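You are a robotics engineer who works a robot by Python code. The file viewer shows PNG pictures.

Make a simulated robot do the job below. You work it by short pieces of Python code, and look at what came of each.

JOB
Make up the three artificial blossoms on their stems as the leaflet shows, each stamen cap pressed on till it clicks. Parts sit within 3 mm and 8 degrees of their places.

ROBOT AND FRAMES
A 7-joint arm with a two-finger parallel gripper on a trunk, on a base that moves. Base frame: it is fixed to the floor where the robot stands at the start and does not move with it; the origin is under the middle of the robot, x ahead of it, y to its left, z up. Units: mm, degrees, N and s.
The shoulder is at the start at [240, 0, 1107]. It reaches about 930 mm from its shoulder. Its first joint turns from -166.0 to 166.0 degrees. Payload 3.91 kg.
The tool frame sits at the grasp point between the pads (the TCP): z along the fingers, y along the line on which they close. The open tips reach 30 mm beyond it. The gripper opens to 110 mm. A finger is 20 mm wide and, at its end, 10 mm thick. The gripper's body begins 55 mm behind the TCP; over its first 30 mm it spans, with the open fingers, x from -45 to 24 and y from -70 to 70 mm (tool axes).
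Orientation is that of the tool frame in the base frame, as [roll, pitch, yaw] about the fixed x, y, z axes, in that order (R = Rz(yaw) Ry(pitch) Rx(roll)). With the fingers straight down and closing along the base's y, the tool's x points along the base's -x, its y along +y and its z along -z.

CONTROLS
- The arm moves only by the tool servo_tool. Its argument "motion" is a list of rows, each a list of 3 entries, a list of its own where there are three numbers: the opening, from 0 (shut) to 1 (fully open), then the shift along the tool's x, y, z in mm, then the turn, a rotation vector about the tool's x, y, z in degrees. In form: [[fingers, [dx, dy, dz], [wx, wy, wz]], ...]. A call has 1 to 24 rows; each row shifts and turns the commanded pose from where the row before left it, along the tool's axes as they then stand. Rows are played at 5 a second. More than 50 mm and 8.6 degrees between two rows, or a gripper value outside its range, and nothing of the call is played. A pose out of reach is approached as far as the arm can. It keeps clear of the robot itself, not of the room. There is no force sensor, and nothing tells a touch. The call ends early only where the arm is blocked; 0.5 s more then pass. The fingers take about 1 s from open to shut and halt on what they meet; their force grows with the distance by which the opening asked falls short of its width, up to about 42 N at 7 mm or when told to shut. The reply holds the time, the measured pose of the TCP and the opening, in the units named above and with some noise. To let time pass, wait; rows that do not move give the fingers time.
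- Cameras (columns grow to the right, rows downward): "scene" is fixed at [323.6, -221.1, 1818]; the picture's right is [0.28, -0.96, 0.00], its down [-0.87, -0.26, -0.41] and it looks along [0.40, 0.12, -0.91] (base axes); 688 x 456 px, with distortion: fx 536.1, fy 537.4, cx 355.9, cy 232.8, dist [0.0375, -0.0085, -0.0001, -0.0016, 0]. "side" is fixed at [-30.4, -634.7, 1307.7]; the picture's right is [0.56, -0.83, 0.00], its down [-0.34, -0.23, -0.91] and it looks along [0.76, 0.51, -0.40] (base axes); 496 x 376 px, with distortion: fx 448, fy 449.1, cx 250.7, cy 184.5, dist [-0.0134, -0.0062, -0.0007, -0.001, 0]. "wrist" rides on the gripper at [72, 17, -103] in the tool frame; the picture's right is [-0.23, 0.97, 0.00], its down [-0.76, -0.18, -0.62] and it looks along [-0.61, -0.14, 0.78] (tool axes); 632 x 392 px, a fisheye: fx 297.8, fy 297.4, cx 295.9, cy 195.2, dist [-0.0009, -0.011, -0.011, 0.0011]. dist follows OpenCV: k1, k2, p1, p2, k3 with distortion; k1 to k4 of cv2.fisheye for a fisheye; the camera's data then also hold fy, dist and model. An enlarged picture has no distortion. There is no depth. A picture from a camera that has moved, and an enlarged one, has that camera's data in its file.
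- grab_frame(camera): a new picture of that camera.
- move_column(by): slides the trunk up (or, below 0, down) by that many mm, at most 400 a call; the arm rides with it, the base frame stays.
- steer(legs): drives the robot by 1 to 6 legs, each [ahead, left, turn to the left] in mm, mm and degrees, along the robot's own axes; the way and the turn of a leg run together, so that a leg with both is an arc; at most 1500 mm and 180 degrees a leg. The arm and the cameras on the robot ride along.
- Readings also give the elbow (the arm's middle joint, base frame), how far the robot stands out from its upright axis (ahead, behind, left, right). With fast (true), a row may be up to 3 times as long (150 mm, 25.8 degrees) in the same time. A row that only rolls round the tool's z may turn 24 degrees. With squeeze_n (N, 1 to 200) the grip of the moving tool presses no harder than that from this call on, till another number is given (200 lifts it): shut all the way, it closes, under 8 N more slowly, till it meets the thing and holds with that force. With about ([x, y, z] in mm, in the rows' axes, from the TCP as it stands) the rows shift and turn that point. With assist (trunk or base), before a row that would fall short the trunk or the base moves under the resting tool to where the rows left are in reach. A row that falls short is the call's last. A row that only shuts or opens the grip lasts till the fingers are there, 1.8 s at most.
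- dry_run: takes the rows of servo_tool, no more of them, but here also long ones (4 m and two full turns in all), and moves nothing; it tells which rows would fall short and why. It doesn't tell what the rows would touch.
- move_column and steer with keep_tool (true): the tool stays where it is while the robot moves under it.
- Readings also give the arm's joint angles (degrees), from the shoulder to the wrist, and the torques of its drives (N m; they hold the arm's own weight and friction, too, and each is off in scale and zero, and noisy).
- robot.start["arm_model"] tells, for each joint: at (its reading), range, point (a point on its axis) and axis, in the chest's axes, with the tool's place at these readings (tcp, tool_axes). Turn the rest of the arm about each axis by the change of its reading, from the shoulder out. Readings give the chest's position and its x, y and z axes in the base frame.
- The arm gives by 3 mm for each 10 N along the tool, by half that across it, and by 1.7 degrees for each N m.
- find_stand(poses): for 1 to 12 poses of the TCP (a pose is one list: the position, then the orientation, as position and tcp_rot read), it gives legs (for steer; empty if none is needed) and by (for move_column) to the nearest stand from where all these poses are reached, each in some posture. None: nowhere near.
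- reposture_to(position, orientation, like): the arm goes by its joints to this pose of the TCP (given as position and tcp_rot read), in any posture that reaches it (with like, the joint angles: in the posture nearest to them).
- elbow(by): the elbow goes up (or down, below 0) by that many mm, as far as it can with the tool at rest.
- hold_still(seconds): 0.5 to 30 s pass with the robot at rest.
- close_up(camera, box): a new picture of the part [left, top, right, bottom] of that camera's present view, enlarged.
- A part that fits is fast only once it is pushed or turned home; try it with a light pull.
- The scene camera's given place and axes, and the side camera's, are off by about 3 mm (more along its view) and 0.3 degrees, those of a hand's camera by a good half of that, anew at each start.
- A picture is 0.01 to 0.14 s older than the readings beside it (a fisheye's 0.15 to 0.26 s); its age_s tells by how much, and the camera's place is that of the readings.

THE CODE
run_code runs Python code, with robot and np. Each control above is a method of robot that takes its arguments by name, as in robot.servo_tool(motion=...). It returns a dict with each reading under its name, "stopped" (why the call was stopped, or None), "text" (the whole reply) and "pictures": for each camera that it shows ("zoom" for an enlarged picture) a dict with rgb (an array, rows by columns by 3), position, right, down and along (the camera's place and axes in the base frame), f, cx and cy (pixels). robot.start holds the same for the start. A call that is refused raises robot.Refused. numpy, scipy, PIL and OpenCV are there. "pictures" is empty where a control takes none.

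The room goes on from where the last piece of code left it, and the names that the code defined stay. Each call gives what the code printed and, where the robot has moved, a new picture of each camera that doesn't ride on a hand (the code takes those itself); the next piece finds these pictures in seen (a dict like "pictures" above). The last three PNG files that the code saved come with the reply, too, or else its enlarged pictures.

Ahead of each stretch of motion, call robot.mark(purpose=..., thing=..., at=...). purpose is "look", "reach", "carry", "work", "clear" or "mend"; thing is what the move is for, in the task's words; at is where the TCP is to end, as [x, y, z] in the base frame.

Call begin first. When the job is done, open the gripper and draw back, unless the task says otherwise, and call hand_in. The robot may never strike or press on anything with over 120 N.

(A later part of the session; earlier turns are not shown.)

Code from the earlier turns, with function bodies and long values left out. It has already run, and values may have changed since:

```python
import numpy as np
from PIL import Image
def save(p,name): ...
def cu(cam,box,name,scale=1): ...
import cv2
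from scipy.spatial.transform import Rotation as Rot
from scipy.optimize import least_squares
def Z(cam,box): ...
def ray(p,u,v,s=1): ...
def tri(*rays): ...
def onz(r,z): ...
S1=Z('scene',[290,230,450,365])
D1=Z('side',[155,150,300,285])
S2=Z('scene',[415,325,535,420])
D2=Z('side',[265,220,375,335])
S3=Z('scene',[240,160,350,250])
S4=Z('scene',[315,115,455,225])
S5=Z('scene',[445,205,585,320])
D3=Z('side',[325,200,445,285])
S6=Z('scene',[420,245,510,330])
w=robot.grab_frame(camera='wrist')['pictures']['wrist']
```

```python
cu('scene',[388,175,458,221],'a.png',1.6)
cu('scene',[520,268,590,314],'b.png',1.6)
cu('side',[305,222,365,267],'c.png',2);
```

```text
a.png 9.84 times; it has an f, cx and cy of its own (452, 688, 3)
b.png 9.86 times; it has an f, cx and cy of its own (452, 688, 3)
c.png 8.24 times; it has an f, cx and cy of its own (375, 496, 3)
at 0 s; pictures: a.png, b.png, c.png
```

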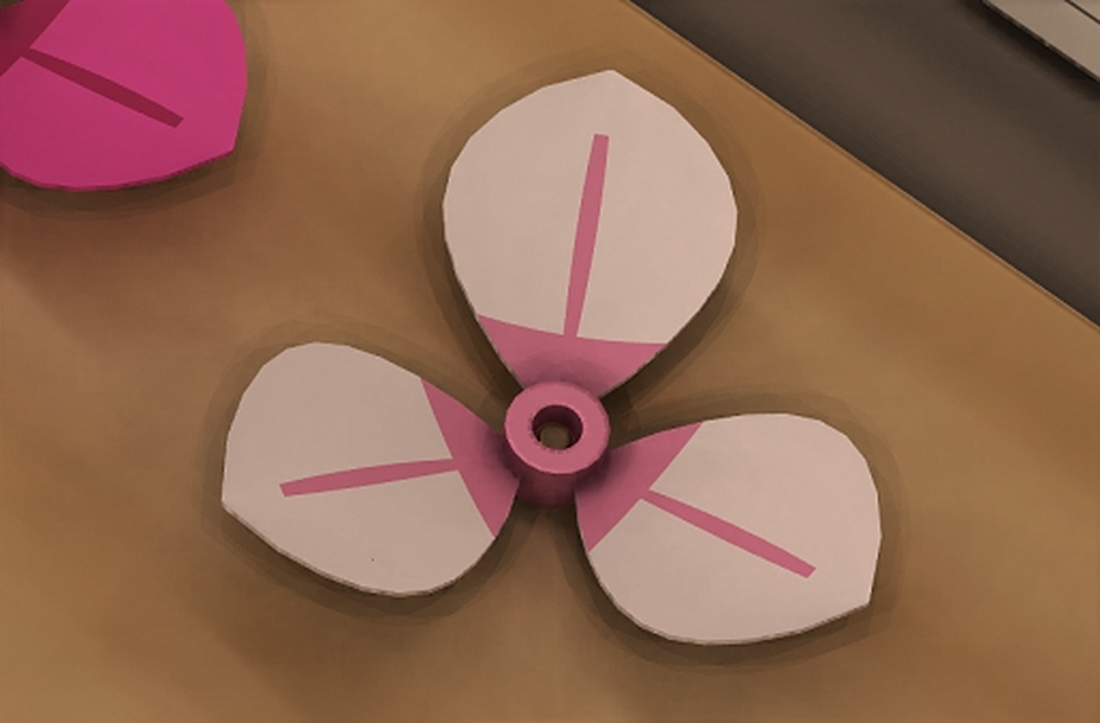

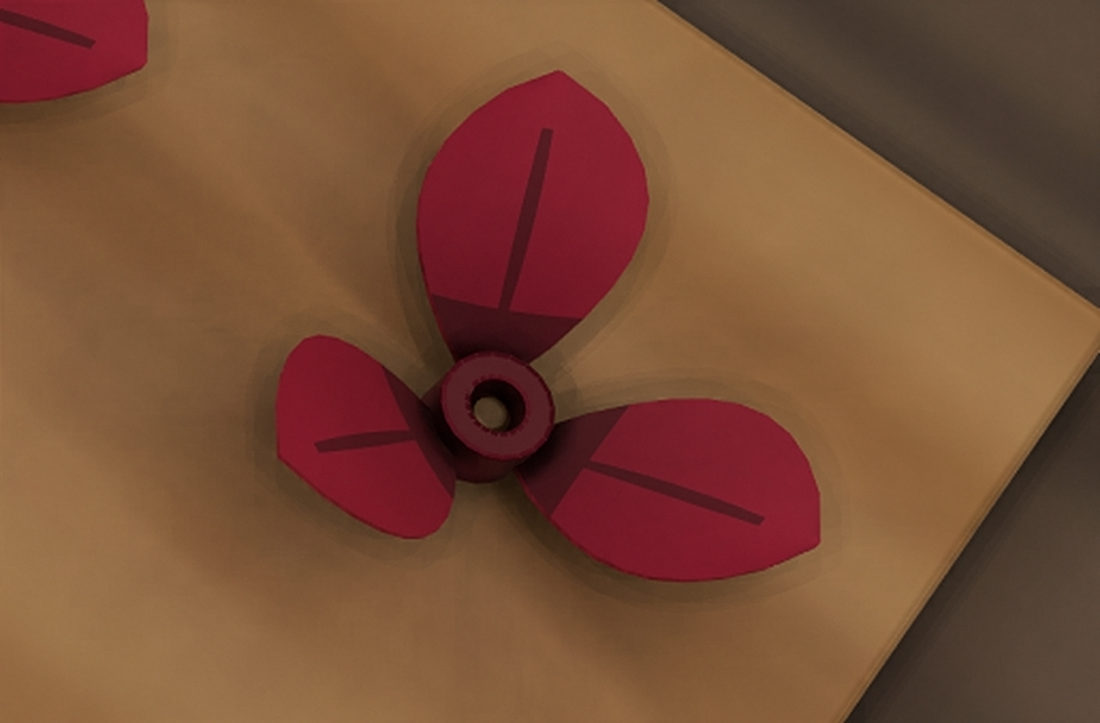

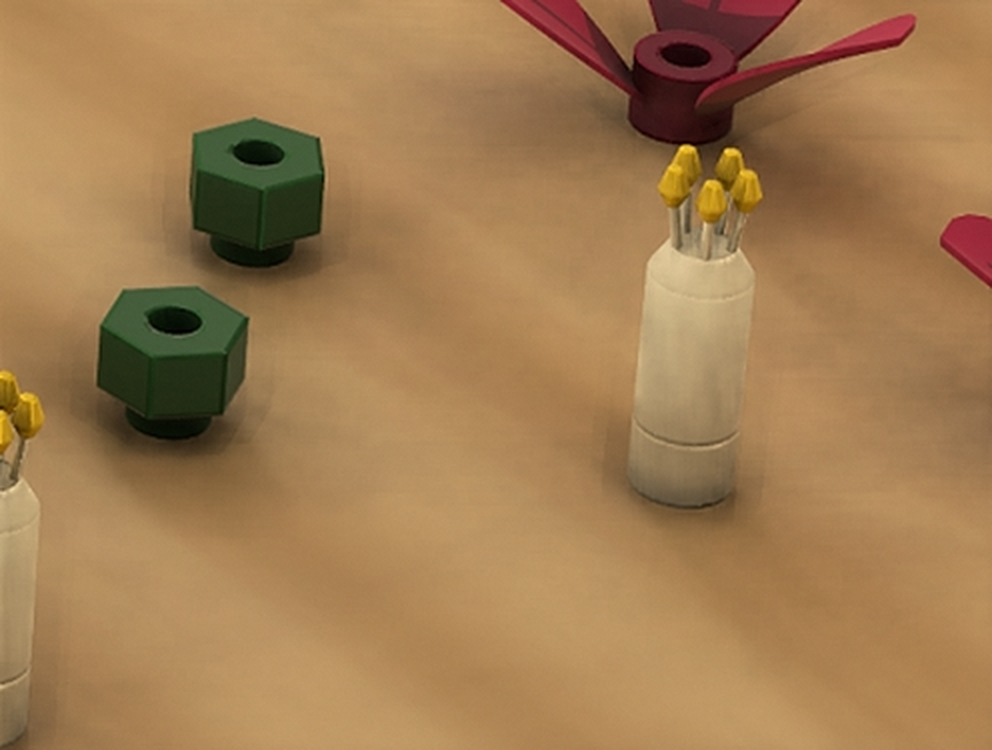

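```python
Ao=Z('scene',[388,175,458,221]);Bo=Z('side',[285,183,337,222]);Ai=Z('scene',[520,268,590,314]);Bi=Z('side',[392,243,444,282]);Bl=Z('side',[165,172,225,217])
def T(A,a,B,b): return tri(ray(A,*a,1.6),ray(B,*b,2))[0]
def pol(v): return 'r %.1f ang %.1f dz %.1f'%(np.hypot(v[0],v[1]),np.degrees(np.arctan2(v[1],v[0])),v[2])
c=T(Ao,(557,427),Bo,(514,414));print('outer',c)
for a,b in [((613,70),(655,192)),((868,603),(775,487)),((222,502),(137,345)),((571,337),(556,380)),((641,492),(600,465)),((458,464),(402,424)),((601,134),(628,236)),((812,573),(730,476)),((282,490),(204,361)),((479,316),(463,347)),((666,344),(648,386))]: print(pol(T(Ao,a,Bo,b)-c))
dist=np.linalg.norm(c-Bo['position']); k=dist/Bo['f']/2; print('mm/px',k,'hub dia',108*k,'hole',52*k,'h',(507-439)*k/np.cos(np.arcsin((Bo['position'][2]-c[2])/dist)))
c=T(Ai,(498,407),Bi,(461,447));print('inner',c)
for a,b in [((560,71),(552,102)),((819,543),(812,462)),((278,455),(124,292)),((504,310),(483,380)),((547,129),(534,164)),((762,520),(750,463)),((316,447),(182,321)),((432,295),(390,345)),((582,319),(586,390))]: print(pol(T(Ai,a,Bi,b)-c))
dist=np.linalg.norm(c-Bi['position']); k=dist/Bi['f']/2; print('mm/px',k,'hub dia',147*k,'hole',70*k,'h',(568-488)*k/np.cos(np.arcsin((Bi['position'][2]-c[2])/dist)))
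for h,tips in [(((346,569),(267,434)),[((183,408),(119,172)),((486,654),(411,414))]),(((494,420),(595,351)),[((334,261),(442,98)),((637,498),(748,328))])]:
    c=T(S3,h[0],Bl,h[1]);print('leaf',c)
    for a,b in tips: print(pol(T(S3,a,Bl,b)-c))
dist=np.linalg.norm(c-Bl['position']); k=dist/Bl['f']/2; print('mm/px',k,'hub dia',90*k,'hole',43*k,'h',(439-370)*k/np.cos(np.arcsin((Bl['position'][2]-c[2])/dist)))
L=cu('scene',[420,120,530,205],'a.png',1.6)
LB=cu('side',[325,155,400,215],'b.png',2)
```

```text
outer [ 867.46 -210.67  818.65]
r 49.3 ang 5.8 dz 11.1
r 49.2 ang -113.4 dz 10.5
r 49.2 ang 126.5 dz 11.0
r 14.7 ang 5.1 dz -1.5
r 14.5 ang -109.3 dz -1.7
r 14.4 ang 127.1 dz -1.0
r 40.9 ang 6.2 dz 8.1
r 40.6 ang -113.2 dz 8.3
r 40.4 ang 126.4 dz 8.5
r 19.2 ang 46.9 dz 0.5
r 19.6 ang -34.6 dz 0.4
mm/px 0.1299212356165313 hub dia 14.03149344658538 hole 6.7559042520596275 h 9.848050513413737
inner [ 743.13 -496.12  816.95]
r 37.5 ang 6.0 dz 20.0
r 37.2 ang -112.5 dz 19.3
r 37.1 ang 125.9 dz 19.4
r 12.6 ang 5.6 dz 0.6
r 31.2 ang 6.3 dz 16.0
r 30.8 ang -112.4 dz 15.6
r 30.7 ang 125.8 dz 15.8
r 15.4 ang 42.8 dz 2.1
r 15.9 ang -30.9 dz 2.2
mm/px 0.1096052212244751 hub dia 16.11196751999784 hole 7.672365485713256 h 10.33771916807908
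leaf [712.58  75.47 821.85]
r 51.9 ang 66.3 dz 24.3
r 52.8 ang -113.6 dz 24.5
leaf [763.21  53.41 821.79]
r 51.9 ang 66.4 dz 24.1
r 52.6 ang -113.7 dz 24.4
mm/px 0.1563501216782444 hub dia 14.071510951041997 hole 6.723055232164509 h 11.886548633229909
a.png 5.34 times; it has an f, cx and cy of its own (452, 688, 3)
b.png 6.26 times; it has an f, cx and cy of its own (375, 496, 3)
at 0 s; pictures: a.png, b.png
```

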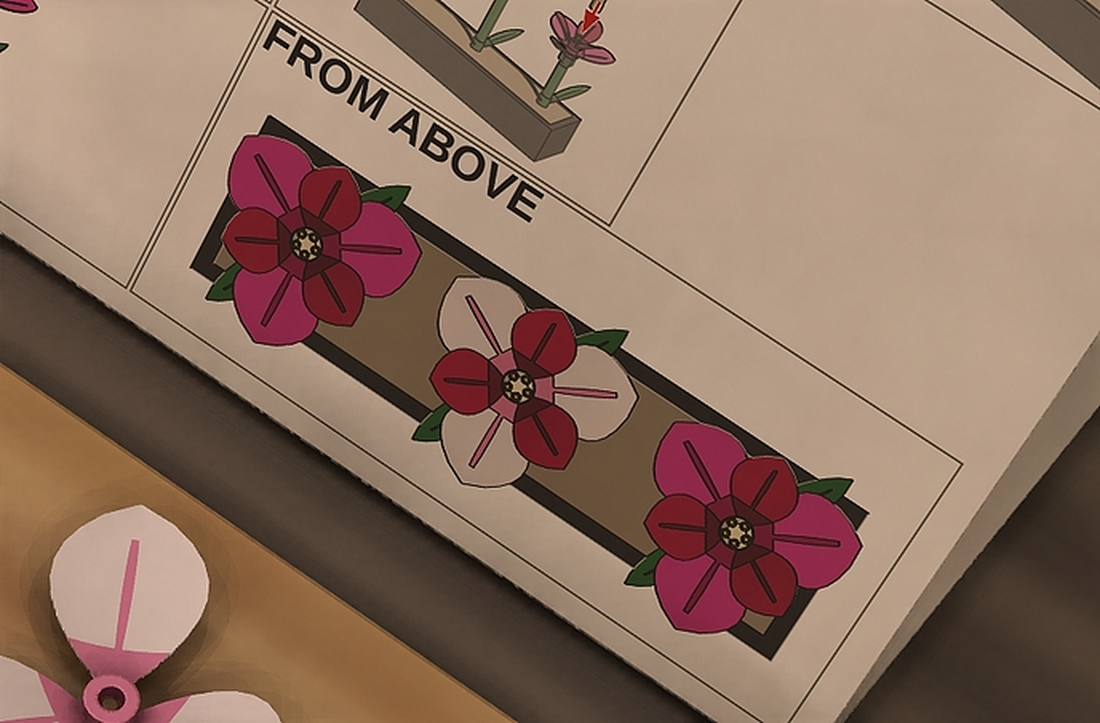

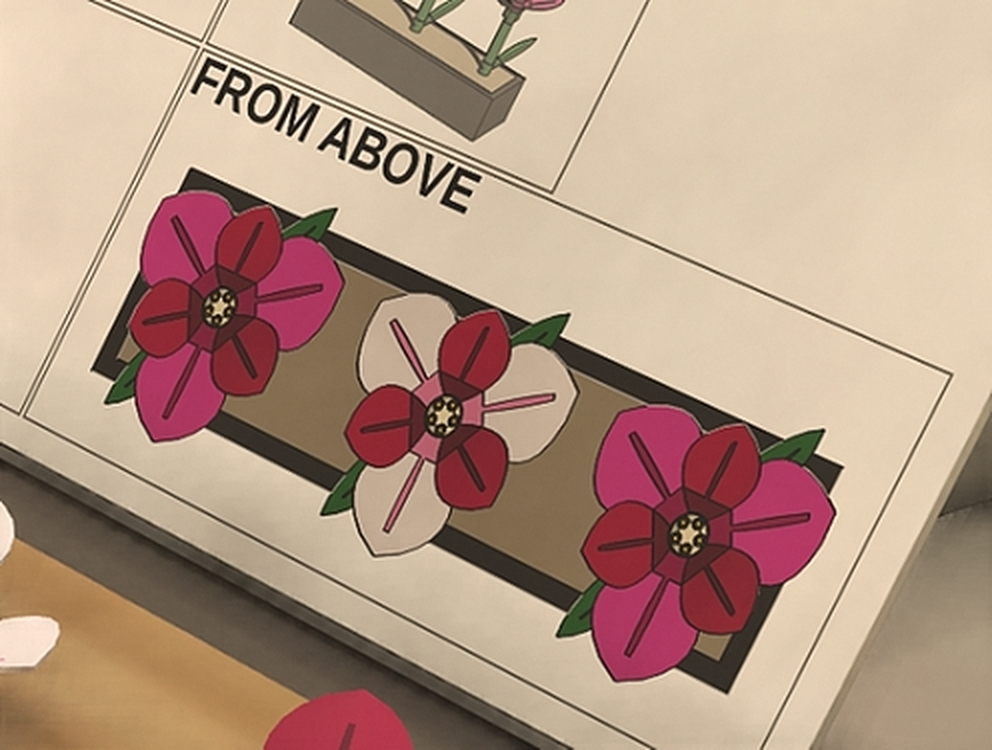

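```python
cs=[((268,116),(191,168)),((870,513),(843,467)),((772,660),(727,692)),((190,267),(92,371))]
P=np.array([T(L,a,LB,b) for a,b in cs]);print(P)
Wd=(np.linalg.norm(P[1]-P[0])+np.linalg.norm(P[2]-P[3]))/2;Hd=(np.linalg.norm(P[3]-P[0])+np.linalg.norm(P[2]-P[1]))/2;print(Wd,Hd)
k=900/Wd
H=cv2.getPerspectiveTransform(np.float32([a for a,b in cs]),np.float32([[100,150],[1000,150],[1000,150+Hd*k],[100,150+Hd*k]]))
im=np.array(Image.open('a.png')); Image.fromarray(cv2.warpPerspective(im,H,(1100,520))).save('c.png')
def hp(p): q=H@[p[0],p[1],1]; return q[:2]/q[2]
for c,ts in [((306,243),[(411,186),(206,299),(422,251),(246,136),(253,343),(343,166),(222,239),(349,326)]),((518,386),[(628,331),(412,440),(638,396),(457,278),(463,486),(558,309),(429,380),(563,469)]),((736,532),[(853,479),(624,584),(862,545),(673,422),(676,630),(778,456),(644,524),(783,616)])]:
    print(hp(c),[round(float(np.degrees(np.arctan2(-(hp(t)-hp(c))[1],(hp(t)-hp(c))[0]))),1) for t in ts])
print(np.degrees(np.arctan2(-248.84+61.61,586.85-668.61)))
```

```text
[[1013.58 -211.08  864.76]
 [ 943.   -373.98  864.3 ]
 [ 921.36 -364.19  823.46]
 [ 992.48 -201.4   823.19]]
177.5871303556054 47.42822038086889
[221.8  268.72] [60.0, -119.3, 30.4, 149.9, -89.8, 92.3, -148.5, -32.3]
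[550.56 270.49] [60.3, -119.3, 30.5, 150.2, -88.5, 92.7, -148.6, -30.9]
[877.15 271.05] [60.3, -119.2, 30.3, 150.7, -88.8, 93.5, -148.7, -29.9]
-113.59003506312744
at 0 s; pictures: c.png
```

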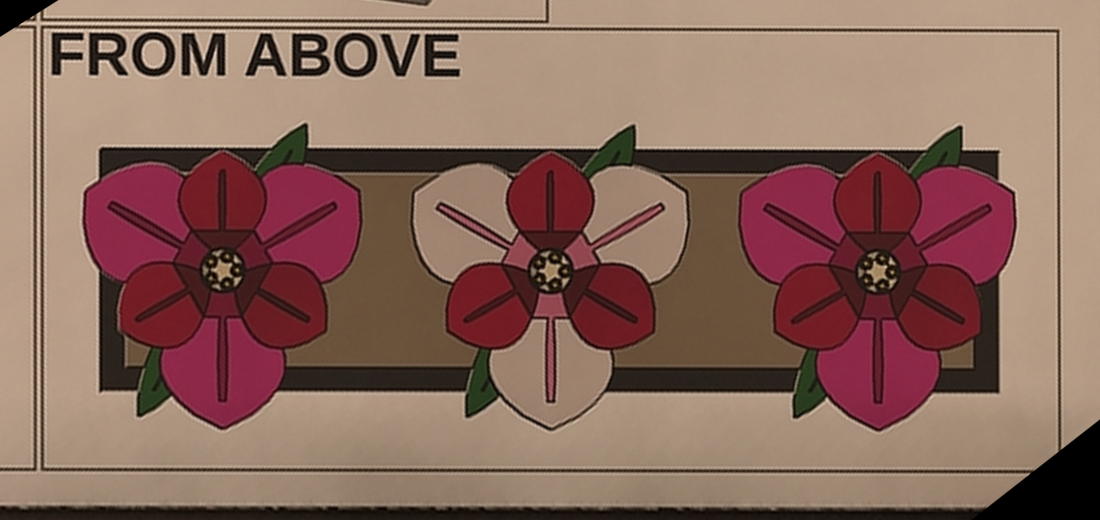

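```python
def pix(cam,P,frame=None):
    p=frame or robot.start['pictures'][cam]
    d=np.array(P,float)-p['position']; c=np.array([d@p['right'],d@p['down'],d@p['along']])
    K=np.array([[p['f'],0,p['cx']],[0,p['fy'],p['cy']],[0,0,1.]])
    if p['model']=='fisheye': uv=cv2.fisheye.projectPoints(c.reshape(1,1,3),np.zeros(3),np.zeros(3),K,np.array(p['dist'],float))[0]
    else: uv=cv2.projectPoints(c.reshape(1,1,3),np.zeros(3),np.zeros(3),K,np.array(p['dist'],float))[0]
    return uv.ravel(),np.linalg.norm(c)
SZ={'scene':(688,456),'side':(496,376),'wrist':(632,392)}
def look(cam,P,half,frame=None):
    if cam=='wrist' and frame is None: frame=robot.grab_frame(camera='wrist')['pictures']['wrist']
    uv,d=pix(cam,P,frame); f=(frame or robot.start['pictures'][cam])['f']
    h=max(half*f/d,12); W,Hh=SZ[cam]; w=h*W/Hh
    return Z(cam,[max(0,uv[0]-w),max(0,uv[1]-h),min(W,uv[0]+w),min(Hh,uv[1]+h)])
def sheet(ims,name,cols=2,w=600):
    ims=[i['rgb'] if isinstance(i,dict) else i for i in ims]
    ims=[cv2.resize(i,(w,int(i.shape[0]*w/i.shape[1])),interpolation=cv2.INTER_CUBIC) for i in ims]
    h=max(i.shape[0] for i in ims); rows=(len(ims)+cols-1)//cols
    o=np.zeros((rows*h,cols*w,3),np.uint8)
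    for k,i in enumerate(ims): o[(k//cols)*h:(k//cols)*h+i.shape[0],(k%cols)*w:(k%cols+1)*w]=i
    Image.fromarray(o).save(name)
a=look('side',[627.8,-155,995],20);b=look('scene',[627.8,-155,995],20);c=look('side',[499,162,1110],75);d=look('scene',[499,140,1090],70)
sheet([a,b,c,d],'a.png')
for i in range(5):
    r=robot.grab_frame(camera='wrist'); w=r['pictures']['wrist']; print(r.keys() if i==0 else '',w['position'],w['along'].tolist(),w['right'].tolist())
print(r['text'])
e=look('wrist',[499,217,1080],25);f=look('wrist',[499,107,1080],25);g=look('wrist',[760,50,820],90);h=look('wrist',[640,-120,930],90)
for p in (e,f,g,h): print({k:v for k,v in p.items() if k!='rgb'})
sheet([e,f,g,h],'b.png')
```

```text
dict_keys(['stopped', 'text', 'taken', 'pictures']) [ 427.2  180.2 1203.8] [0.6056, -0.1413, -0.7832] [0.2271, 0.9738, -0.0001]
 [ 427.2  180.2 1203.8] [0.6056, -0.1413, -0.7832] [0.2271, 0.9738, -0.0001]
 [ 427.2  180.2 1203.8] [0.6056, -0.1413, -0.7832] [0.2271, 0.9738, -0.0001]
 [ 427.2  180.2 1203.8] [0.6056, -0.1413, -0.7832] [0.2271, 0.9738, -0.0001]
 [ 427.2  180.2 1203.8] [0.6056, -0.1413, -0.7832] [0.2271, 0.9738, -0.0001]
taken
{'position': array([ 427.2,  180.2, 1203.8]), 'right': array([ 0.23,  0.97, -0.  ]), 'down': array([ 0.76, -0.18,  0.62]), 'along': array([ 0.61, -0.14, -0.78]), 'f': 908.0, 'cx': -83.2, 'cy': 538.6, 'age_s': 0.153, 'cam': 'wrist'}
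{'position': array([ 427.2,  180.2, 1203.8]), 'right': array([ 0.23,  0.97, -0.  ]), 'down': array([ 0.76, -0.18,  0.62]), 'along': array([ 0.61, -0.14, -0.78]), 'f': 1046.8, 'cx': 733.7, 'cy': 389.4, 'age_s': 0.153, 'cam': 'wrist'}
{'position': array([ 427.2,  180.2, 1203.8]), 'right': array([ 0.23,  0.97, -0.  ]), 'down': array([ 0.76, -0.18,  0.62]), 'along': array([ 0.61, -0.14, -0.78]), 'f': 1075.8, 'cx': 434.1, 'cy': 230.1, 'age_s': 0.153, 'cam': 'wrist'}
{'position': array([ 427.2,  180.2, 1203.8]), 'right': array([ 0.23,  0.97, -0.  ]), 'down': array([ 0.76, -0.18,  0.62]), 'along': array([ 0.61, -0.14, -0.78]), 'f': 601.8, 'cx': 782.6, 'cy': 219.7, 'age_s': 0.153, 'cam': 'wrist'}
at 0 s; pictures: a.png, b.png
```

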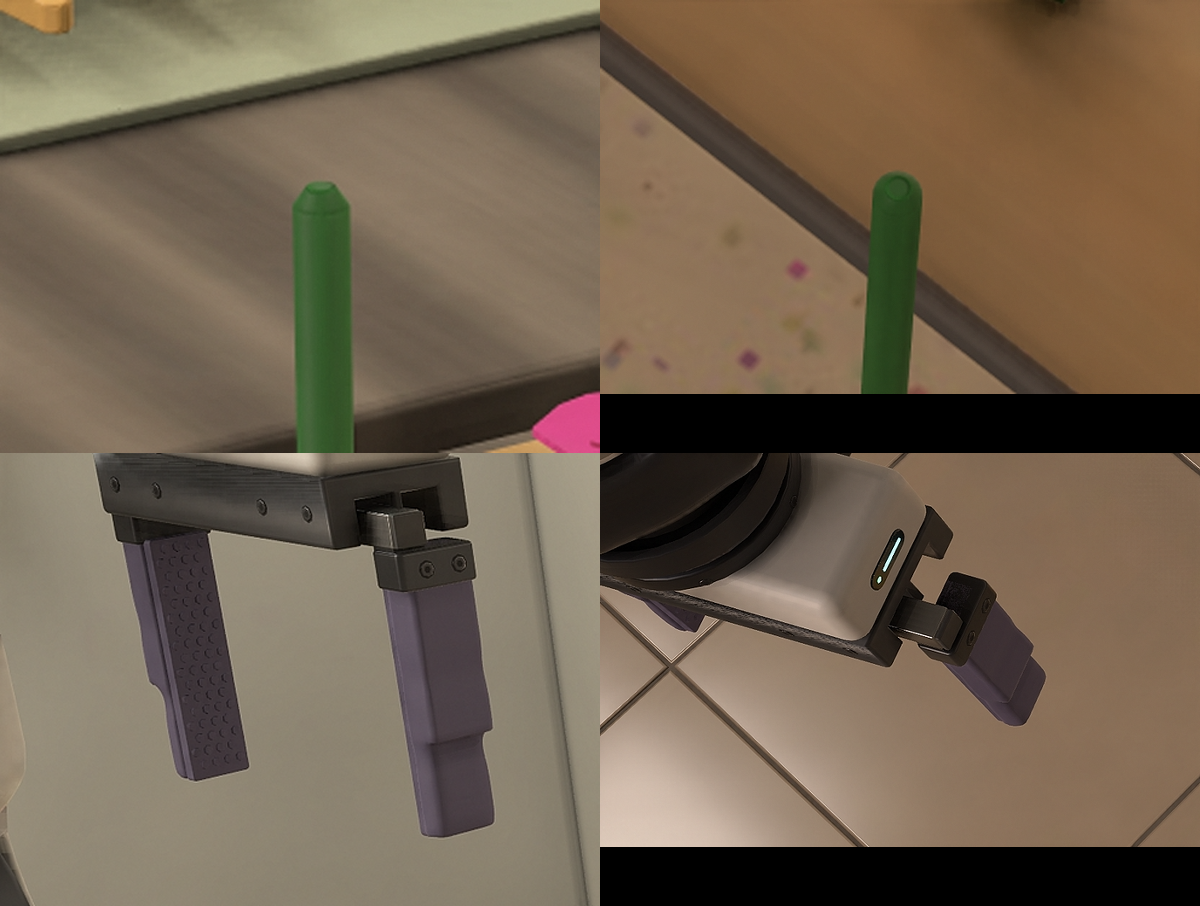

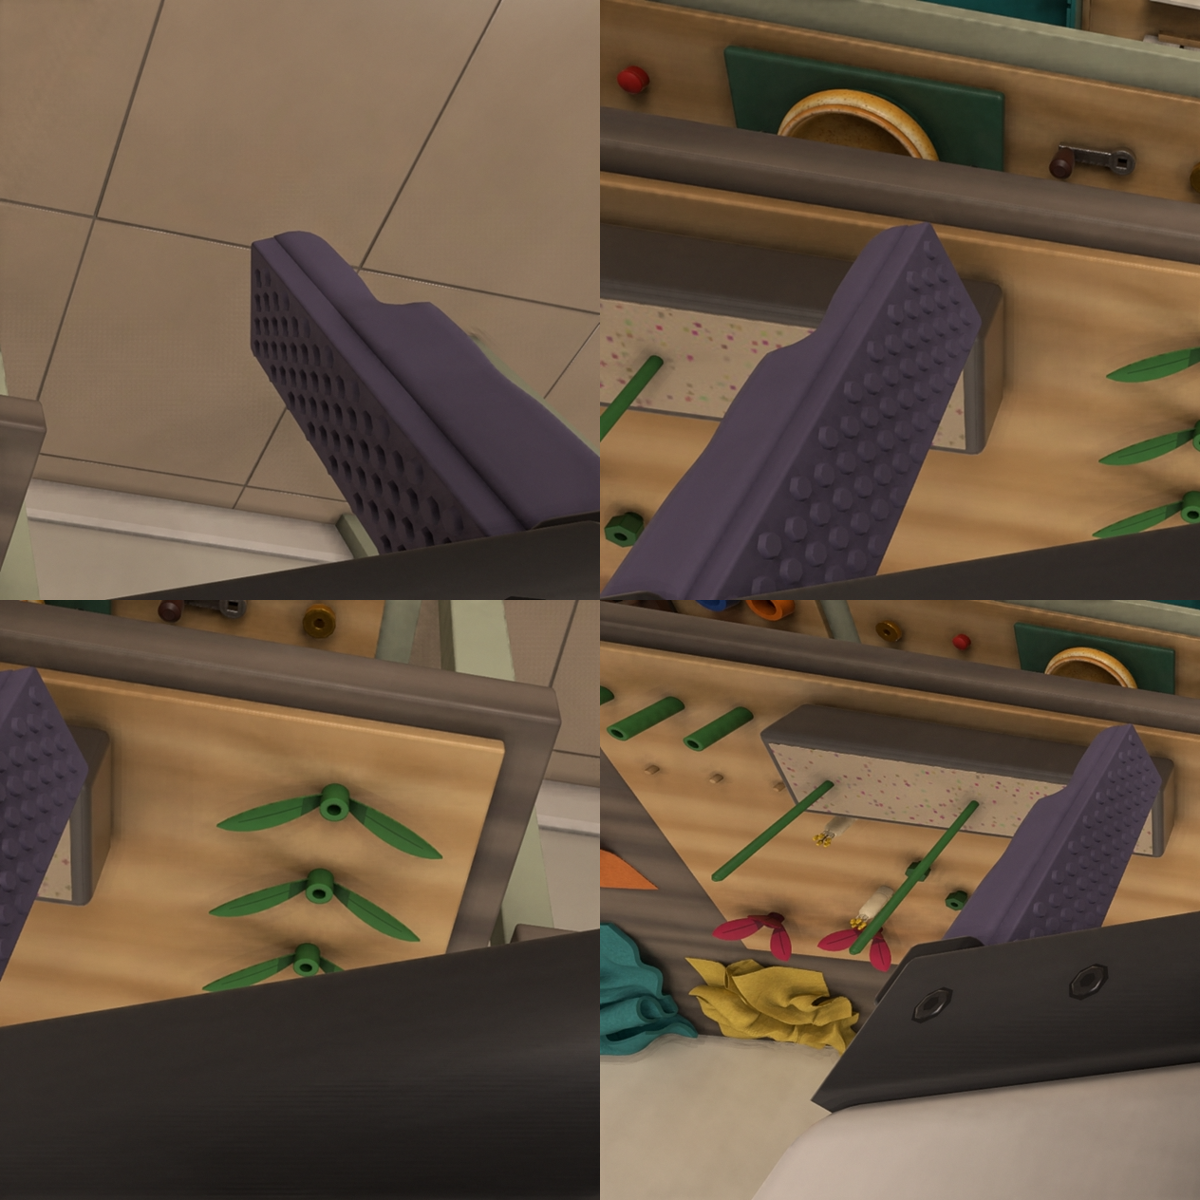

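```python
import time
from scipy.ndimage import map_coordinates, gaussian_filter
from scipy.spatial import ConvexHull
from scipy.optimize import minimize
CAL={'scene':np.zeros(6),'side':np.zeros(6),'wrist':np.zeros(6)}
def nom(p):
    R=np.stack([p['right'],p['down'],p['along']],1).astype(float); U,_,Vt=np.linalg.svd(R); return U@Vt,np.array(p['position'],float)
def cpose(p,cal=None):
    c=(cal or CAL)[p['cam']]; R,t=nom(p); return R@Rot.from_rotvec(np.radians(c[3:])).as_matrix(),t+R@c[:3]
def proj(p,X):
    R,t=cpose(p); c=(np.atleast_2d(X)-t)@R
    return np.stack([p['cx']+p['f']*c[:,0]/c[:,2],p['cy']+p['f']*c[:,1]/c[:,2]],1)
def cray(p,uv):
    R,t=cpose(p); d=R@np.array([(uv[0]-p['cx'])/p['f'],(uv[1]-p['cy'])/p['f'],1]); return t,d/np.linalg.norm(d)
def circ(C,r,n=(0,0,1),N=48):
    n=np.array(n,float); a=np.cross(n,[1,0.01,0]);a/=np.linalg.norm(a);b=np.cross(n,a);t=np.linspace(0,2*np.pi,N,endpoint=False)
    return np.array(C,float)+r*(np.outer(np.cos(t),a)+np.outer(np.sin(t),b))
def ringcurve(p,C,rs,n=(0,0,1)):
    pts=[];ns=[]
    for r in rs:
        q=proj(p,circ(C,r,n)); t=np.roll(q,-1,0)-np.roll(q,1,0); nn=np.stack([t[:,1],-t[:,0]],1); pts.append(q); ns.append(nn/np.linalg.norm(nn,axis=1)[:,None])
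    return np.vstack(pts),np.vstack(ns)
def hullcurve(p,C,prof,skip=None,n=(0,0,1),step=2.0):
    X=np.vstack([circ(np.array(C,float)+np.array(n)*dz,r,n) for dz,r in prof]); lab=np.repeat(np.arange(len(prof)),48)
    q=proj(p,X); v=ConvexHull(q).vertices; pts=[];ns=[]
    for i,j in zip(v,np.roll(v,-1)):
        if lab[i]==skip and lab[j]==skip: continue
        d=q[j]-q[i]; l=np.linalg.norm(d); m=max(1,int(l/step))
        for s in (np.arange(m)+.5)/m: pts.append(q[i]+d*s); ns.append([d[1]/l,-d[0]/l])
    return np.array(pts),np.array(ns)
def tipcurve(p,C,L=9): return hullcurve(p,C,[(0,1.4),(-2.5,3),(-L,3)],2)
def grads(p,s=1.0):
    lab=cv2.cvtColor(p['rgb'].astype(np.float32)/255,cv2.COLOR_RGB2Lab)
    return [np.stack([gaussian_filter(lab[...,k],s,order=o) for k in range(3)],-1) for o in ((0,1),(1,0))]
def fitcurve(p,C,curve,rng=4,s=1.0):
    pts,ns=curve; gx,gy=grads(p,s); R,t=cpose(p); k=p['f']/((np.array(C)-t)@R[:,2]); N=int(rng*k)+1
    def sc(sh):
        q=(pts[None]+np.atleast_2d(sh)[:,None]).astype(np.float32)
        g=cv2.remap(gx,q[...,0],q[...,1],cv2.INTER_LINEAR)*ns[None,:,0:1]+cv2.remap(gy,q[...,0],q[...,1],cv2.INTER_LINEAR)*ns[None,:,1:2]
        return np.sqrt(np.linalg.norm(g,axis=2)).mean(1)
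    G=np.mgrid[-N:N+1,-N:N+1].reshape(2,-1).T[:32000*1] if N<89 else np.mgrid[-N:N+1:2,-N:N+1:2].reshape(2,-1).T[:32000]
    b=G[np.argmax(sc(G))]; F=b+np.mgrid[-15:16,-15:16].reshape(2,-1).T*0.1; v=sc(F); w=np.clip(v-(v.max()-0.03*v.max()),0,None); b=(F*w[:,None]).sum(0)/w.sum()
    return proj(p,C)[0]+b,pts+b,float(v.max())
def draw(p,sets,uv=None,half=None,out=300,label=''):
    im=p['rgb']; 
    if uv is None: uv=np.array([im.shape[1]/2,im.shape[0]/2]); half=min(im.shape[:2])/2
    s=out/(2*half); M=np.array([[s,0,out/2-uv[0]*s],[0,s,out/2-uv[1]*s]]); o=cv2.warpAffine(im,M,(out,out),flags=cv2.INTER_CUBIC)
    for pts,col in zip(sets,[(0,255,255),(255,255,0),(255,0,0),(255,255,255)]*3):
        for q in np.atleast_2d(pts)@M[:,:2].T+M[:,2]: cv2.circle(o,(int(q[0]*16),int(q[1]*16)),12,col,-1,cv2.LINE_AA,4)
    cv2.putText(o,label,(3,14),0,0.45,(255,255,255),1,cv2.LINE_AA); return o
WF={}
def wframe():
    WF['f']=robot.grab_frame(camera='wrist')['pictures']['wrist']; WF['f']['cam']='wrist'; return WF['f']
def meas(cam,C,kind,rng=4,half=20,n=(0,0,1),label=''):
    p=look(cam,C,half,WF['f'] if cam=='wrist' else None)
    cur=kind(p,C) if callable(kind) else tipcurve(p,C) if kind=='tip' else ringcurve(p,C,kind,n)
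    uv,pts,s=fitcurve(p,C,cur,rng); R,t=cpose(p); k=p['f']/((np.array(C)-t)@R[:,2])
    return p,uv,draw(p,[pts[::2],uv],uv,13*k,200,label+' '+cam[:2]+' %.1f'%s)
PT={'t1':[668.65,-61.83,959.39],'t2':[627.83,-155.16,998.92],'t3':[587.19,-248.54,958.45],
'l1':[712.43,75.75,821.64],'l2':[763.17,53.61,821.57],'l3':[814.1,31.73,821.04],'s1':[538.22,-323.58,852.93],'s2':[519.01,-367.67,852.65],'s3':[499.83,-411.9,892.58],
'c2':[756.26,-287.47,822.41],'c3':[712.57,-297.15,822.13],'o1':[952.45,-17.14,817.12],'o2':[909.66,-113.99,817.94],'o3':[867.34,-210.83,818.88],'i1':[819.37,-320.67,817.76],'i2':[780.82,-408.19,817.91],'i3':[743.57,-495.74,816.78]}
PT={k:np.array(v) for k,v in PT.items()}
KIND={'t':'tip','l':[3.4,6.8],'s':[3.4,5.8],'c':[3.4],'o':[3.4,6.8],'i':[3.4,6.8]}
OBS=[];ims=[]
def addobs(name,p,uv,sig=None): OBS.append(dict(name=name,p={k:v for k,v in p.items() if k!='rgb'},uv=np.array(uv,float),sig=sig))
for n in PT:
    for cam in ('scene','side'):
        p,uv,im=meas(cam,PT[n],KIND[n[0]],rng=4.5,label=n); addobs(n,p,uv); ims.append(im)
wframe()
for n in ['l1','l2','l3','t2','t3','s1','s2']:
    p,uv,im=meas('wrist',PT[n],KIND[n[0]],rng=6,label=n); addobs(n,p,uv); ims.append(im)
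sheet(ims,'a.png',7,200)
```

```text
at 0 s; pictures: a.png
```

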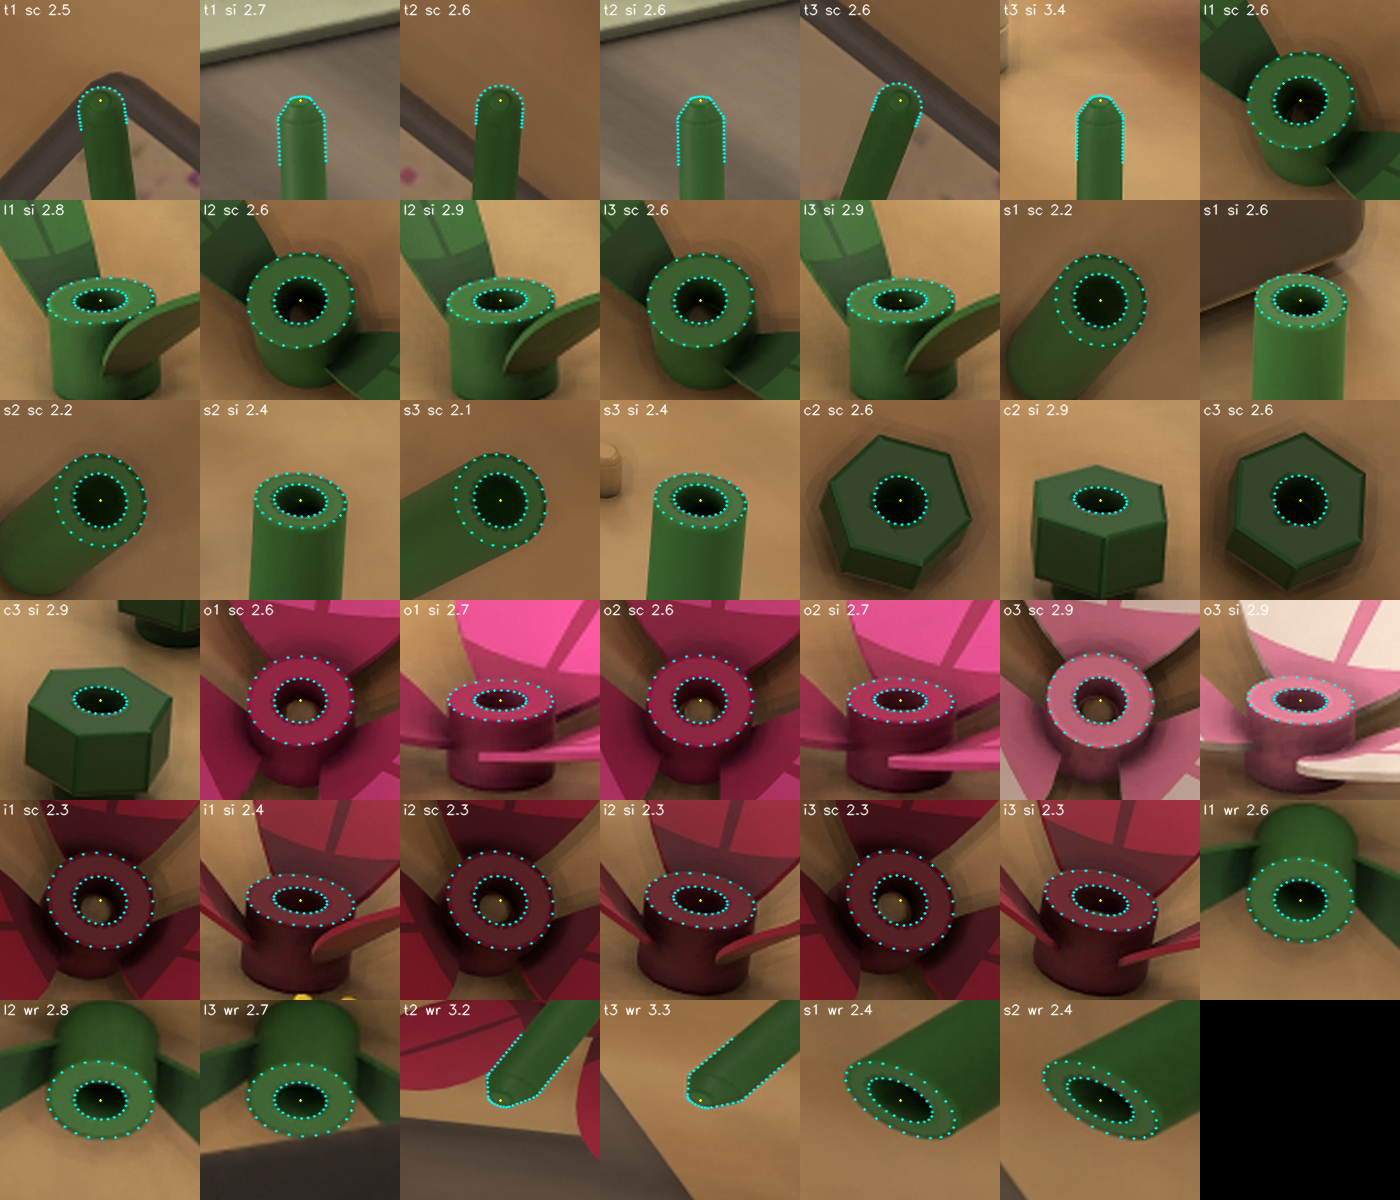

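```python
def RPY(a): return Rot.from_euler('xyz',a,degrees=True).as_matrix()
ST={'p':np.array(robot.start['position'],float),'R':RPY(robot.start['tcp_rot']),'o':robot.start['opening']}
FOBS=[]
def addf(p,uv,sx,sy,s=1): FOBS.append(dict(p={k:v for k,v in p.items() if k!='rgb'},uv=(np.array(uv,float)+.5)/s-.5,sx=sx,sy=sy,P=ST['p'].copy(),R=ST['R'].copy(),o=ST['o']))
s=600/392
addf(e,(252,241),1,1,s);addf(e,(251,352),-1,1,s);addf(f,(332,222),1,-1,s);addf(f,(380,322),-1,-1,s)
addf(c,(193,328),1,1,600/496);addf(c,(249,315),-1,1,600/496)
FG=np.array([10,0,30.])
def resid(p,X,uv,cal):
    R,t=cpose(p,cal); c=(X-t)@R; return np.array([c[0]-(uv[0]-p['cx'])/p['f']*c[2],c[1]-(uv[1]-p['cy'])/p['f']*c[2]])*c[2]/np.linalg.norm(c)
def bundle(verbose=True):
    global FG
    names=sorted({o['name'] for o in OBS}); cams=['scene','side','wrist']
    vk=sorted({tuple(o['p']['position']) for o in OBS if o['p']['cam']=='wrist'})
    def un(x): 
        n=21+3*len(names)
        return {c:x[6*i:6*i+6] for i,c in enumerate(cams)},x[18:21],{k:x[21+3*i:24+3*i] for i,k in enumerate(names)},{k:x[n+6*i:n+6*i+6] for i,k in enumerate(vk)}
    def F(x,rep=False):
        cal,fg,P,V=un(x); r=[]
        for c in cams: r+=list(cal[c]/(np.array([3,3,5,.3,.3,.3]) if c!='wrist' else np.array([1.7,1.7,3,.18,.18,.18])))
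        for k in vk: r+=list(V[k]/np.array([.15,.15,.15,.04,.04,.04]))
        r+=list((fg-[10,0.3,30])/[1,.7,.5])
        for o in OBS:
            cc=cal if o['p']['cam']!='wrist' else {'wrist':cal['wrist']+V[tuple(o['p']['position'])]}
            e_=resid(o['p'],P[o['name']],o['uv'],cc); r+=list(e_/(o['sig'] or 0.12))
            if rep and np.abs(e_).max()>0.25: print('  ',o['name'],o['p']['cam'],e_)
        for o in FOBS:
            X=o['P']+o['R']@np.array([o['sx']*fg[0],o['sy']*(o['o']/2+fg[1]),fg[2]]); e_=resid(o['p'],X,o['uv'],cal); r+=list(e_/0.3)
            if rep and np.abs(e_).max()>0.3: print('   finger',o['p']['cam'],e_)
        for g in (['l1','l2','l3'],['o1','o2','o3','i1','i2','i3'],['s1','s2'],['t1','t3'],['c2','c3']):
            z=np.array([P[k][2] for k in g]); r+=list((z-z.mean())/0.1)
        return np.array(r)
    x0=np.concatenate([CAL[c] for c in cams]+[FG]+[PT[k] for k in names]+[np.zeros(6)]*len(vk))
    s=least_squares(F,x0,loss='soft_l1',f_scale=2); cal,FG,P,V=un(s.x); CAL.update(cal); PT.update(P); F(s.x,True)
    sd=un(np.sqrt(np.diag(np.linalg.inv(s.jac.T@s.jac))))
    print('cost',round(s.cost,1),'FG',FG)
    for c in cams: print(c,CAL[c],'+-',sd[0][c])
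    if verbose:
        for k in names: print(k,PT[k],sd[2][k])
    return V
bundle();
```

```text
l1 side [ 0.25 -0.4 ]
   l1 wrist [-0.03 -0.55]
   l3 wrist [0.11 0.62]
   t2 wrist [ 0.03 -0.44]
   t3 wrist [-0.05 -0.29]
   finger wrist [-0.43  0.66]
   finger wrist [0.27 0.7 ]
   finger wrist [-0.45  0.  ]
   finger wrist [0.49 0.24]
   finger side [-0.32 -0.12]
   finger side [-7.77  1.62]
cost 169.4 FG [ 5.3  -0.75 30.22]
scene [-11.34 -21.33  -5.23  -0.21   0.58  -0.03] +- [2.12 2.05 3.41 0.14 0.11 0.11]
side [ 3.93 -2.31  4.26  0.01 -0.08 -0.35] +- [2.49 1.09 3.91 0.08 0.12 0.11]
wrist [15.61 15.81 11.22  0.4   0.01  0.16] +- [0.36 0.7  1.19 0.16 0.12 0.1 ]
c2 [ 776.14 -283.4   816.19] [1.7  2.04 1.71]
c3 [ 731.18 -293.42  816.13] [1.56 2.06 1.7 ]
i1 [ 839.75 -317.46  812.72] [1.94 2.22 1.85]
i2 [ 800.98 -406.54  812.73] [1.91 2.55 1.86]
i3 [ 762.15 -495.69  812.75] [1.91 2.9  1.86]
l1 [731.86  86.5  813.57] [1.3  0.85 1.56]
l2 [783.19  63.89 813.6 ] [1.5  0.94 1.56]
l3 [834.54  41.3  813.66] [1.72 1.05 1.58]
o1 [973.91  -9.05 812.78] [2.31 1.36 1.86]
o2 [ 931.29 -107.01  812.74] [2.15 1.56 1.85]
o3 [ 888.59 -205.15  812.72] [2.03 1.84 1.85]
s1 [ 554.15 -319.93  846.5 ] [1.23 2.1  1.4 ]
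s2 [ 534.47 -365.03  846.5 ] [1.29 2.28 1.41]
s3 [ 514.7  -409.92  887.55] [1.33 2.46 1.28]
t1 [687.9  -51.72 953.4 ] [1.09 1.1  1.09]
t2 [ 646.17 -146.89  994.47] [1.03 1.41 1.01]
t3 [ 604.59 -242.76  953.4 ] [1.08 1.78 1.09]
at 0 s; pictures: none, as the robot has not moved
```

```python
for k in CAL: CAL[k]=np.zeros(6)
print([q['rgb'].shape for q in (e,f,c,d)])
X=np.array([ST['p']+ST['R']@[sx*10,sy*55.15,30] for sx in(1,-1) for sy in (1,-1)])
sheet([draw(q,[proj(q,X)],out=500) for q in (e,f,c,d)],'a.png',2,500)
for q in (e,f,c): print(proj(q,X)*600/q['rgb'].shape[1])
```

```text
[(632, 632, 3), (632, 632, 3), (375, 496, 3), (452, 688, 3)]
[[ 237.63  246.88]
 [-405.55  384.99]
 [ 237.97  357.14]
 [-357.64  474.71]]
[[1061.57   64.81]
 [ 320.07  224.03]
 [1061.96  191.93]
 [ 375.31  327.47]]
[[187.24 331.93]
 [410.21 384.54]
 [243.52 318.67]
 [466.25 369.53]]
at 0 s; pictures: a.png
```

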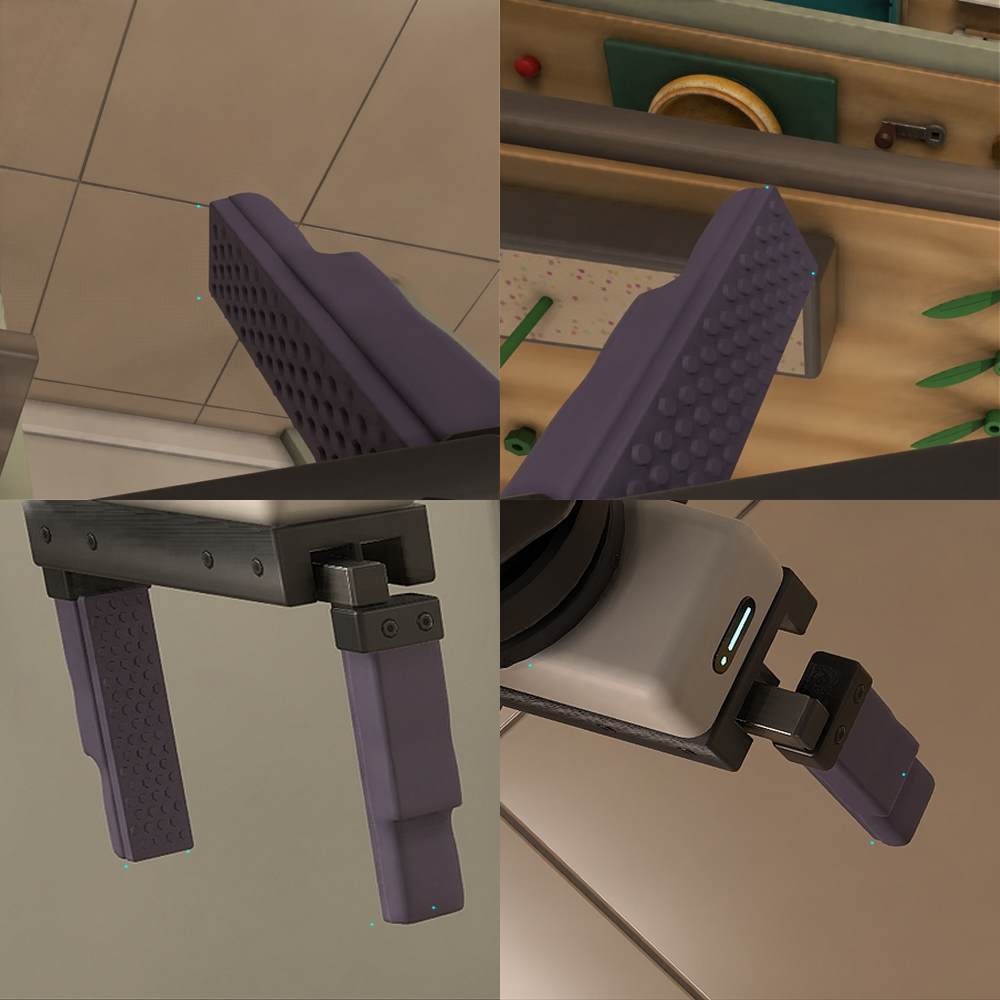

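```python
FOBS.clear(); s=600/632; FG=np.array([10,0,30.])
addf(e,(252,241),1,1,s);addf(e,(251,352),-1,1,s);addf(f,(332,222),1,-1,s);addf(f,(380,322),-1,-1,s)
addf(c,(193,328),1,1,600/496);addf(c,(249,315),-1,1,600/496)
bundle();
```

```text
finger wrist [-0.45 -0.17]
   finger wrist [0.39 0.08]
cost 5.0 FG [ 9.81  0.5  30.05]
scene [-0.61  0.27 -1.57 -0.1   0.15  0.19] +- [1.49 1.39 2.78 0.09 0.08 0.09]
side [ 0.08 -0.52  1.5  -0.1  -0.15  0.  ] +- [1.86 0.94 3.26 0.05 0.09 0.08]
wrist [-1.83  0.56  0.03 -0.07  0.03  0.03] +- [0.36 0.44 0.89 0.1  0.11 0.08]
c2 [ 752.19 -288.76  823.79] [1.32 1.7  1.28]
c3 [ 708.16 -298.52  823.79] [1.22 1.71 1.28]
i1 [ 814.7  -322.1   819.66] [1.52 1.86 1.37]
i2 [ 776.37 -409.27  819.67] [1.51 2.12 1.37]
i3 [ 738.02 -496.43  819.67] [1.53 2.39 1.37]
l1 [710.04  74.32 821.8 ] [0.95 0.69 1.18]
l2 [760.49  52.09 821.8 ] [1.13 0.78 1.2 ]
l3 [810.91  29.86 821.8 ] [1.31 0.88 1.21]
o1 [947.91 -19.46 819.68] [1.79 1.16 1.37]
o2 [ 905.5  -115.73  819.66] [1.67 1.33 1.37]
o3 [ 863.11 -212.04  819.66] [1.58 1.55 1.36]
s1 [ 534.43 -324.63  854.9 ] [1.   1.71 1.1 ]
s2 [ 515.08 -368.71  854.91] [1.07 1.85 1.1 ]
s3 [ 495.73 -412.77  894.93] [1.12 1.99 1.01]
t1 [666.26 -62.87 959.58] [0.82 0.92 0.83]
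t2 [ 625.03 -156.43  999.61] [0.78 1.16 0.76]
t3 [ 583.87 -250.01  959.58] [0.86 1.45 0.83]
at 0 s; pictures: none, as the robot has not moved
```

```python
def Rt(psi,th): return Rot.from_euler('z',psi,degrees=True).as_matrix()@np.diag([-1.,1,-1])@Rot.from_euler('y',th,degrees=True).as_matrix()
def dirv(a): return np.array([np.cos(np.radians(a)),np.sin(np.radians(a)),0])
UP=np.array([0,0,1.])
ST.update(psi=0.,th=0.,oc=110.)
LOG=[]
def upd(r,quiet=False):
    ST['p']=np.array(r['position'],float);ST['R']=RPY(r['tcp_rot']);ST['o']=r['opening'];ST['r']=r;LOG.append(r)
    if not quiet: print('t',r['time'],'p',r['position'],'rot',r['tcp_rot'],'open',r['opening'],'stopped',r['stopped'],'\n   q',r['joint angles'],'tq',r['joint torques'])
def plan(wps,v=40,w=7.5,acc=14,vend=None,start=None):
    # wps: (pos,psi,theta,opening_mm,corner radius)
    s0=start or (ST['p'],ST['psi'],ST['th'],ST['oc'])
    W=[np.r_[s0[0],s0[1],s0[2],s0[3]]]+[np.r_[q[0],q[1],q[2],q[3]] for q in wps]; rad=[0]+[q[4] if len(q)>4 else 0 for q in wps]
    D=[W[0]]
    def line(a,b): return [a+(b-a)*t for t in np.linspace(0,1,60)[1:]]
    for i in range(1,len(W)):
        if i<len(W)-1 and rad[i]>0:
            l0=np.linalg.norm((W[i]-W[i-1])[:3]);l1=np.linalg.norm((W[i+1]-W[i])[:3])
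            f0=min(rad[i]/l0,1 if rad[i-1]==0 else .5);f1=min(rad[i]/l1,1 if (i+1==len(W)-1 or rad[i+1]==0) else .5)
            a=W[i]+(W[i-1]-W[i])*f0;b=W[i]+(W[i+1]-W[i])*f1
            D+=line(D[-1],a)+[(1-t)**2*a+2*t*(1-t)*W[i]+t*t*b for t in np.linspace(0,1,40)[1:]]
        else: D+=line(D[-1],W[i])
    D=np.array(D); d=np.diff(D,axis=0)
    c=np.maximum(np.linalg.norm(d[:,:3],axis=1),np.hypot(d[:,3],d[:,4])*v/w)+1e-9; S=np.r_[0,np.cumsum(c)]
    Sg=np.linspace(0,S[-1],400); mid=(Sg[1:]+Sg[:-1])/2
    vel=np.minimum(v,np.minimum(np.sqrt(2*acc*mid),np.sqrt(2*(vend or acc)*(S[-1]-mid)))); Tm=np.r_[0,np.cumsum(np.diff(Sg)/vel)]
    n=max(1,int(np.ceil(Tm[-1]))); ss=np.interp(np.linspace(0,Tm[-1],n+1),Tm,Sg)
    return np.stack([np.interp(ss,S,D[:,k]) for k in range(6)],1)
def torows(Q,R0=None):
    R=Rt(Q[0,3],Q[0,4]) if R0 is None else R0; E=Rot.from_matrix(Rt(Q[0,3],Q[0,4]).T@R).as_rotvec(); rows=[]; n=len(Q)-1
    for k in range(1,len(Q)):
        Rn=Rt(Q[k,3],Q[k,4])@Rot.from_rotvec(E*(1-k/n)).as_matrix()
        rows.append([float(np.clip(Q[k,5]/110,0,1)),(R.T@(Q[k,:3]-Q[k-1,:3])).round(3).tolist(),np.degrees(Rot.from_matrix(R.T@Rn).as_rotvec()).round(3).tolist()]); R=Rn
    return rows
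def go(wps,fixrot=True,quiet=False,sq=None,**k):
    Q=plan(wps,**k); rows=torows(Q,ST['R'] if fixrot else None); kw={} if sq is None else {'squeeze_n':sq}
    for i in range(0,len(rows),24):
        r=robot.servo_tool(motion=rows[i:i+24],**kw); upd(r,quiet)
        if r['stopped']: print('STOPPED',r['text']); break
    ST.update(psi=Q[-1,3],th=Q[-1,4],oc=Q[-1,5])
    print('   rows',len(rows),'err',ST['p']-Q[-1,:3],'rot err',np.degrees(Rot.from_matrix(ST['R']@Rt(Q[-1,3],Q[-1,4]).T).as_rotvec()))
    return r
def grip(mm,sq=None):
    kw={} if sq is None else {'squeeze_n':sq}
    r=robot.servo_tool(motion=[[mm/110,[0,0,0],[0,0,0]]],**kw); upd(r); ST['oc']=mm; return r
def dry(wps):
    Q=np.array([np.r_[ST['p'],ST['psi'],ST['th'],ST['oc']]]+[np.r_[q[0],q[1],q[2],q[3]] for q in wps])
    print(robot.dry_run(motion=torows(Q,ST['R']))['text'])
def tcpL(top,psi,h=13.6,w=19.4): return np.array(top)+dirv(psi)*h+UP*w
A=tcpL(PT['l1'],66.4)
B=[tcpL(PT[t],126.4) for t in ('t1','t2','t3')]
dry([(A+UP*45,66.4,40,30),(A,66.4,40,30),(A+UP*200,66.4,40,30),(B[2]+UP*60,126.4,40,30),(B[2]-UP*88,126.4,40,30),(B[2]+UP*60,126.4,40,30),(tcpL(PT['l3'],66.4),66.4,40,30),(B[1]+UP*20,126.4,40,30),(B[1]-UP*128,126.4,40,30),(B[1]+UP*20,126.4,40,30),(tcpL(PT['s3'],126.4),126.4,40,30)])
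print(len(plan([(A+UP*45,66.4,40,30)])))
sheet([look('side',[440,170,1210],90),look('scene',[430,180,1204],90)],'a.png')
```

```text
every row is in reach
14
at 0 s; pictures: scene, side, a.png
```

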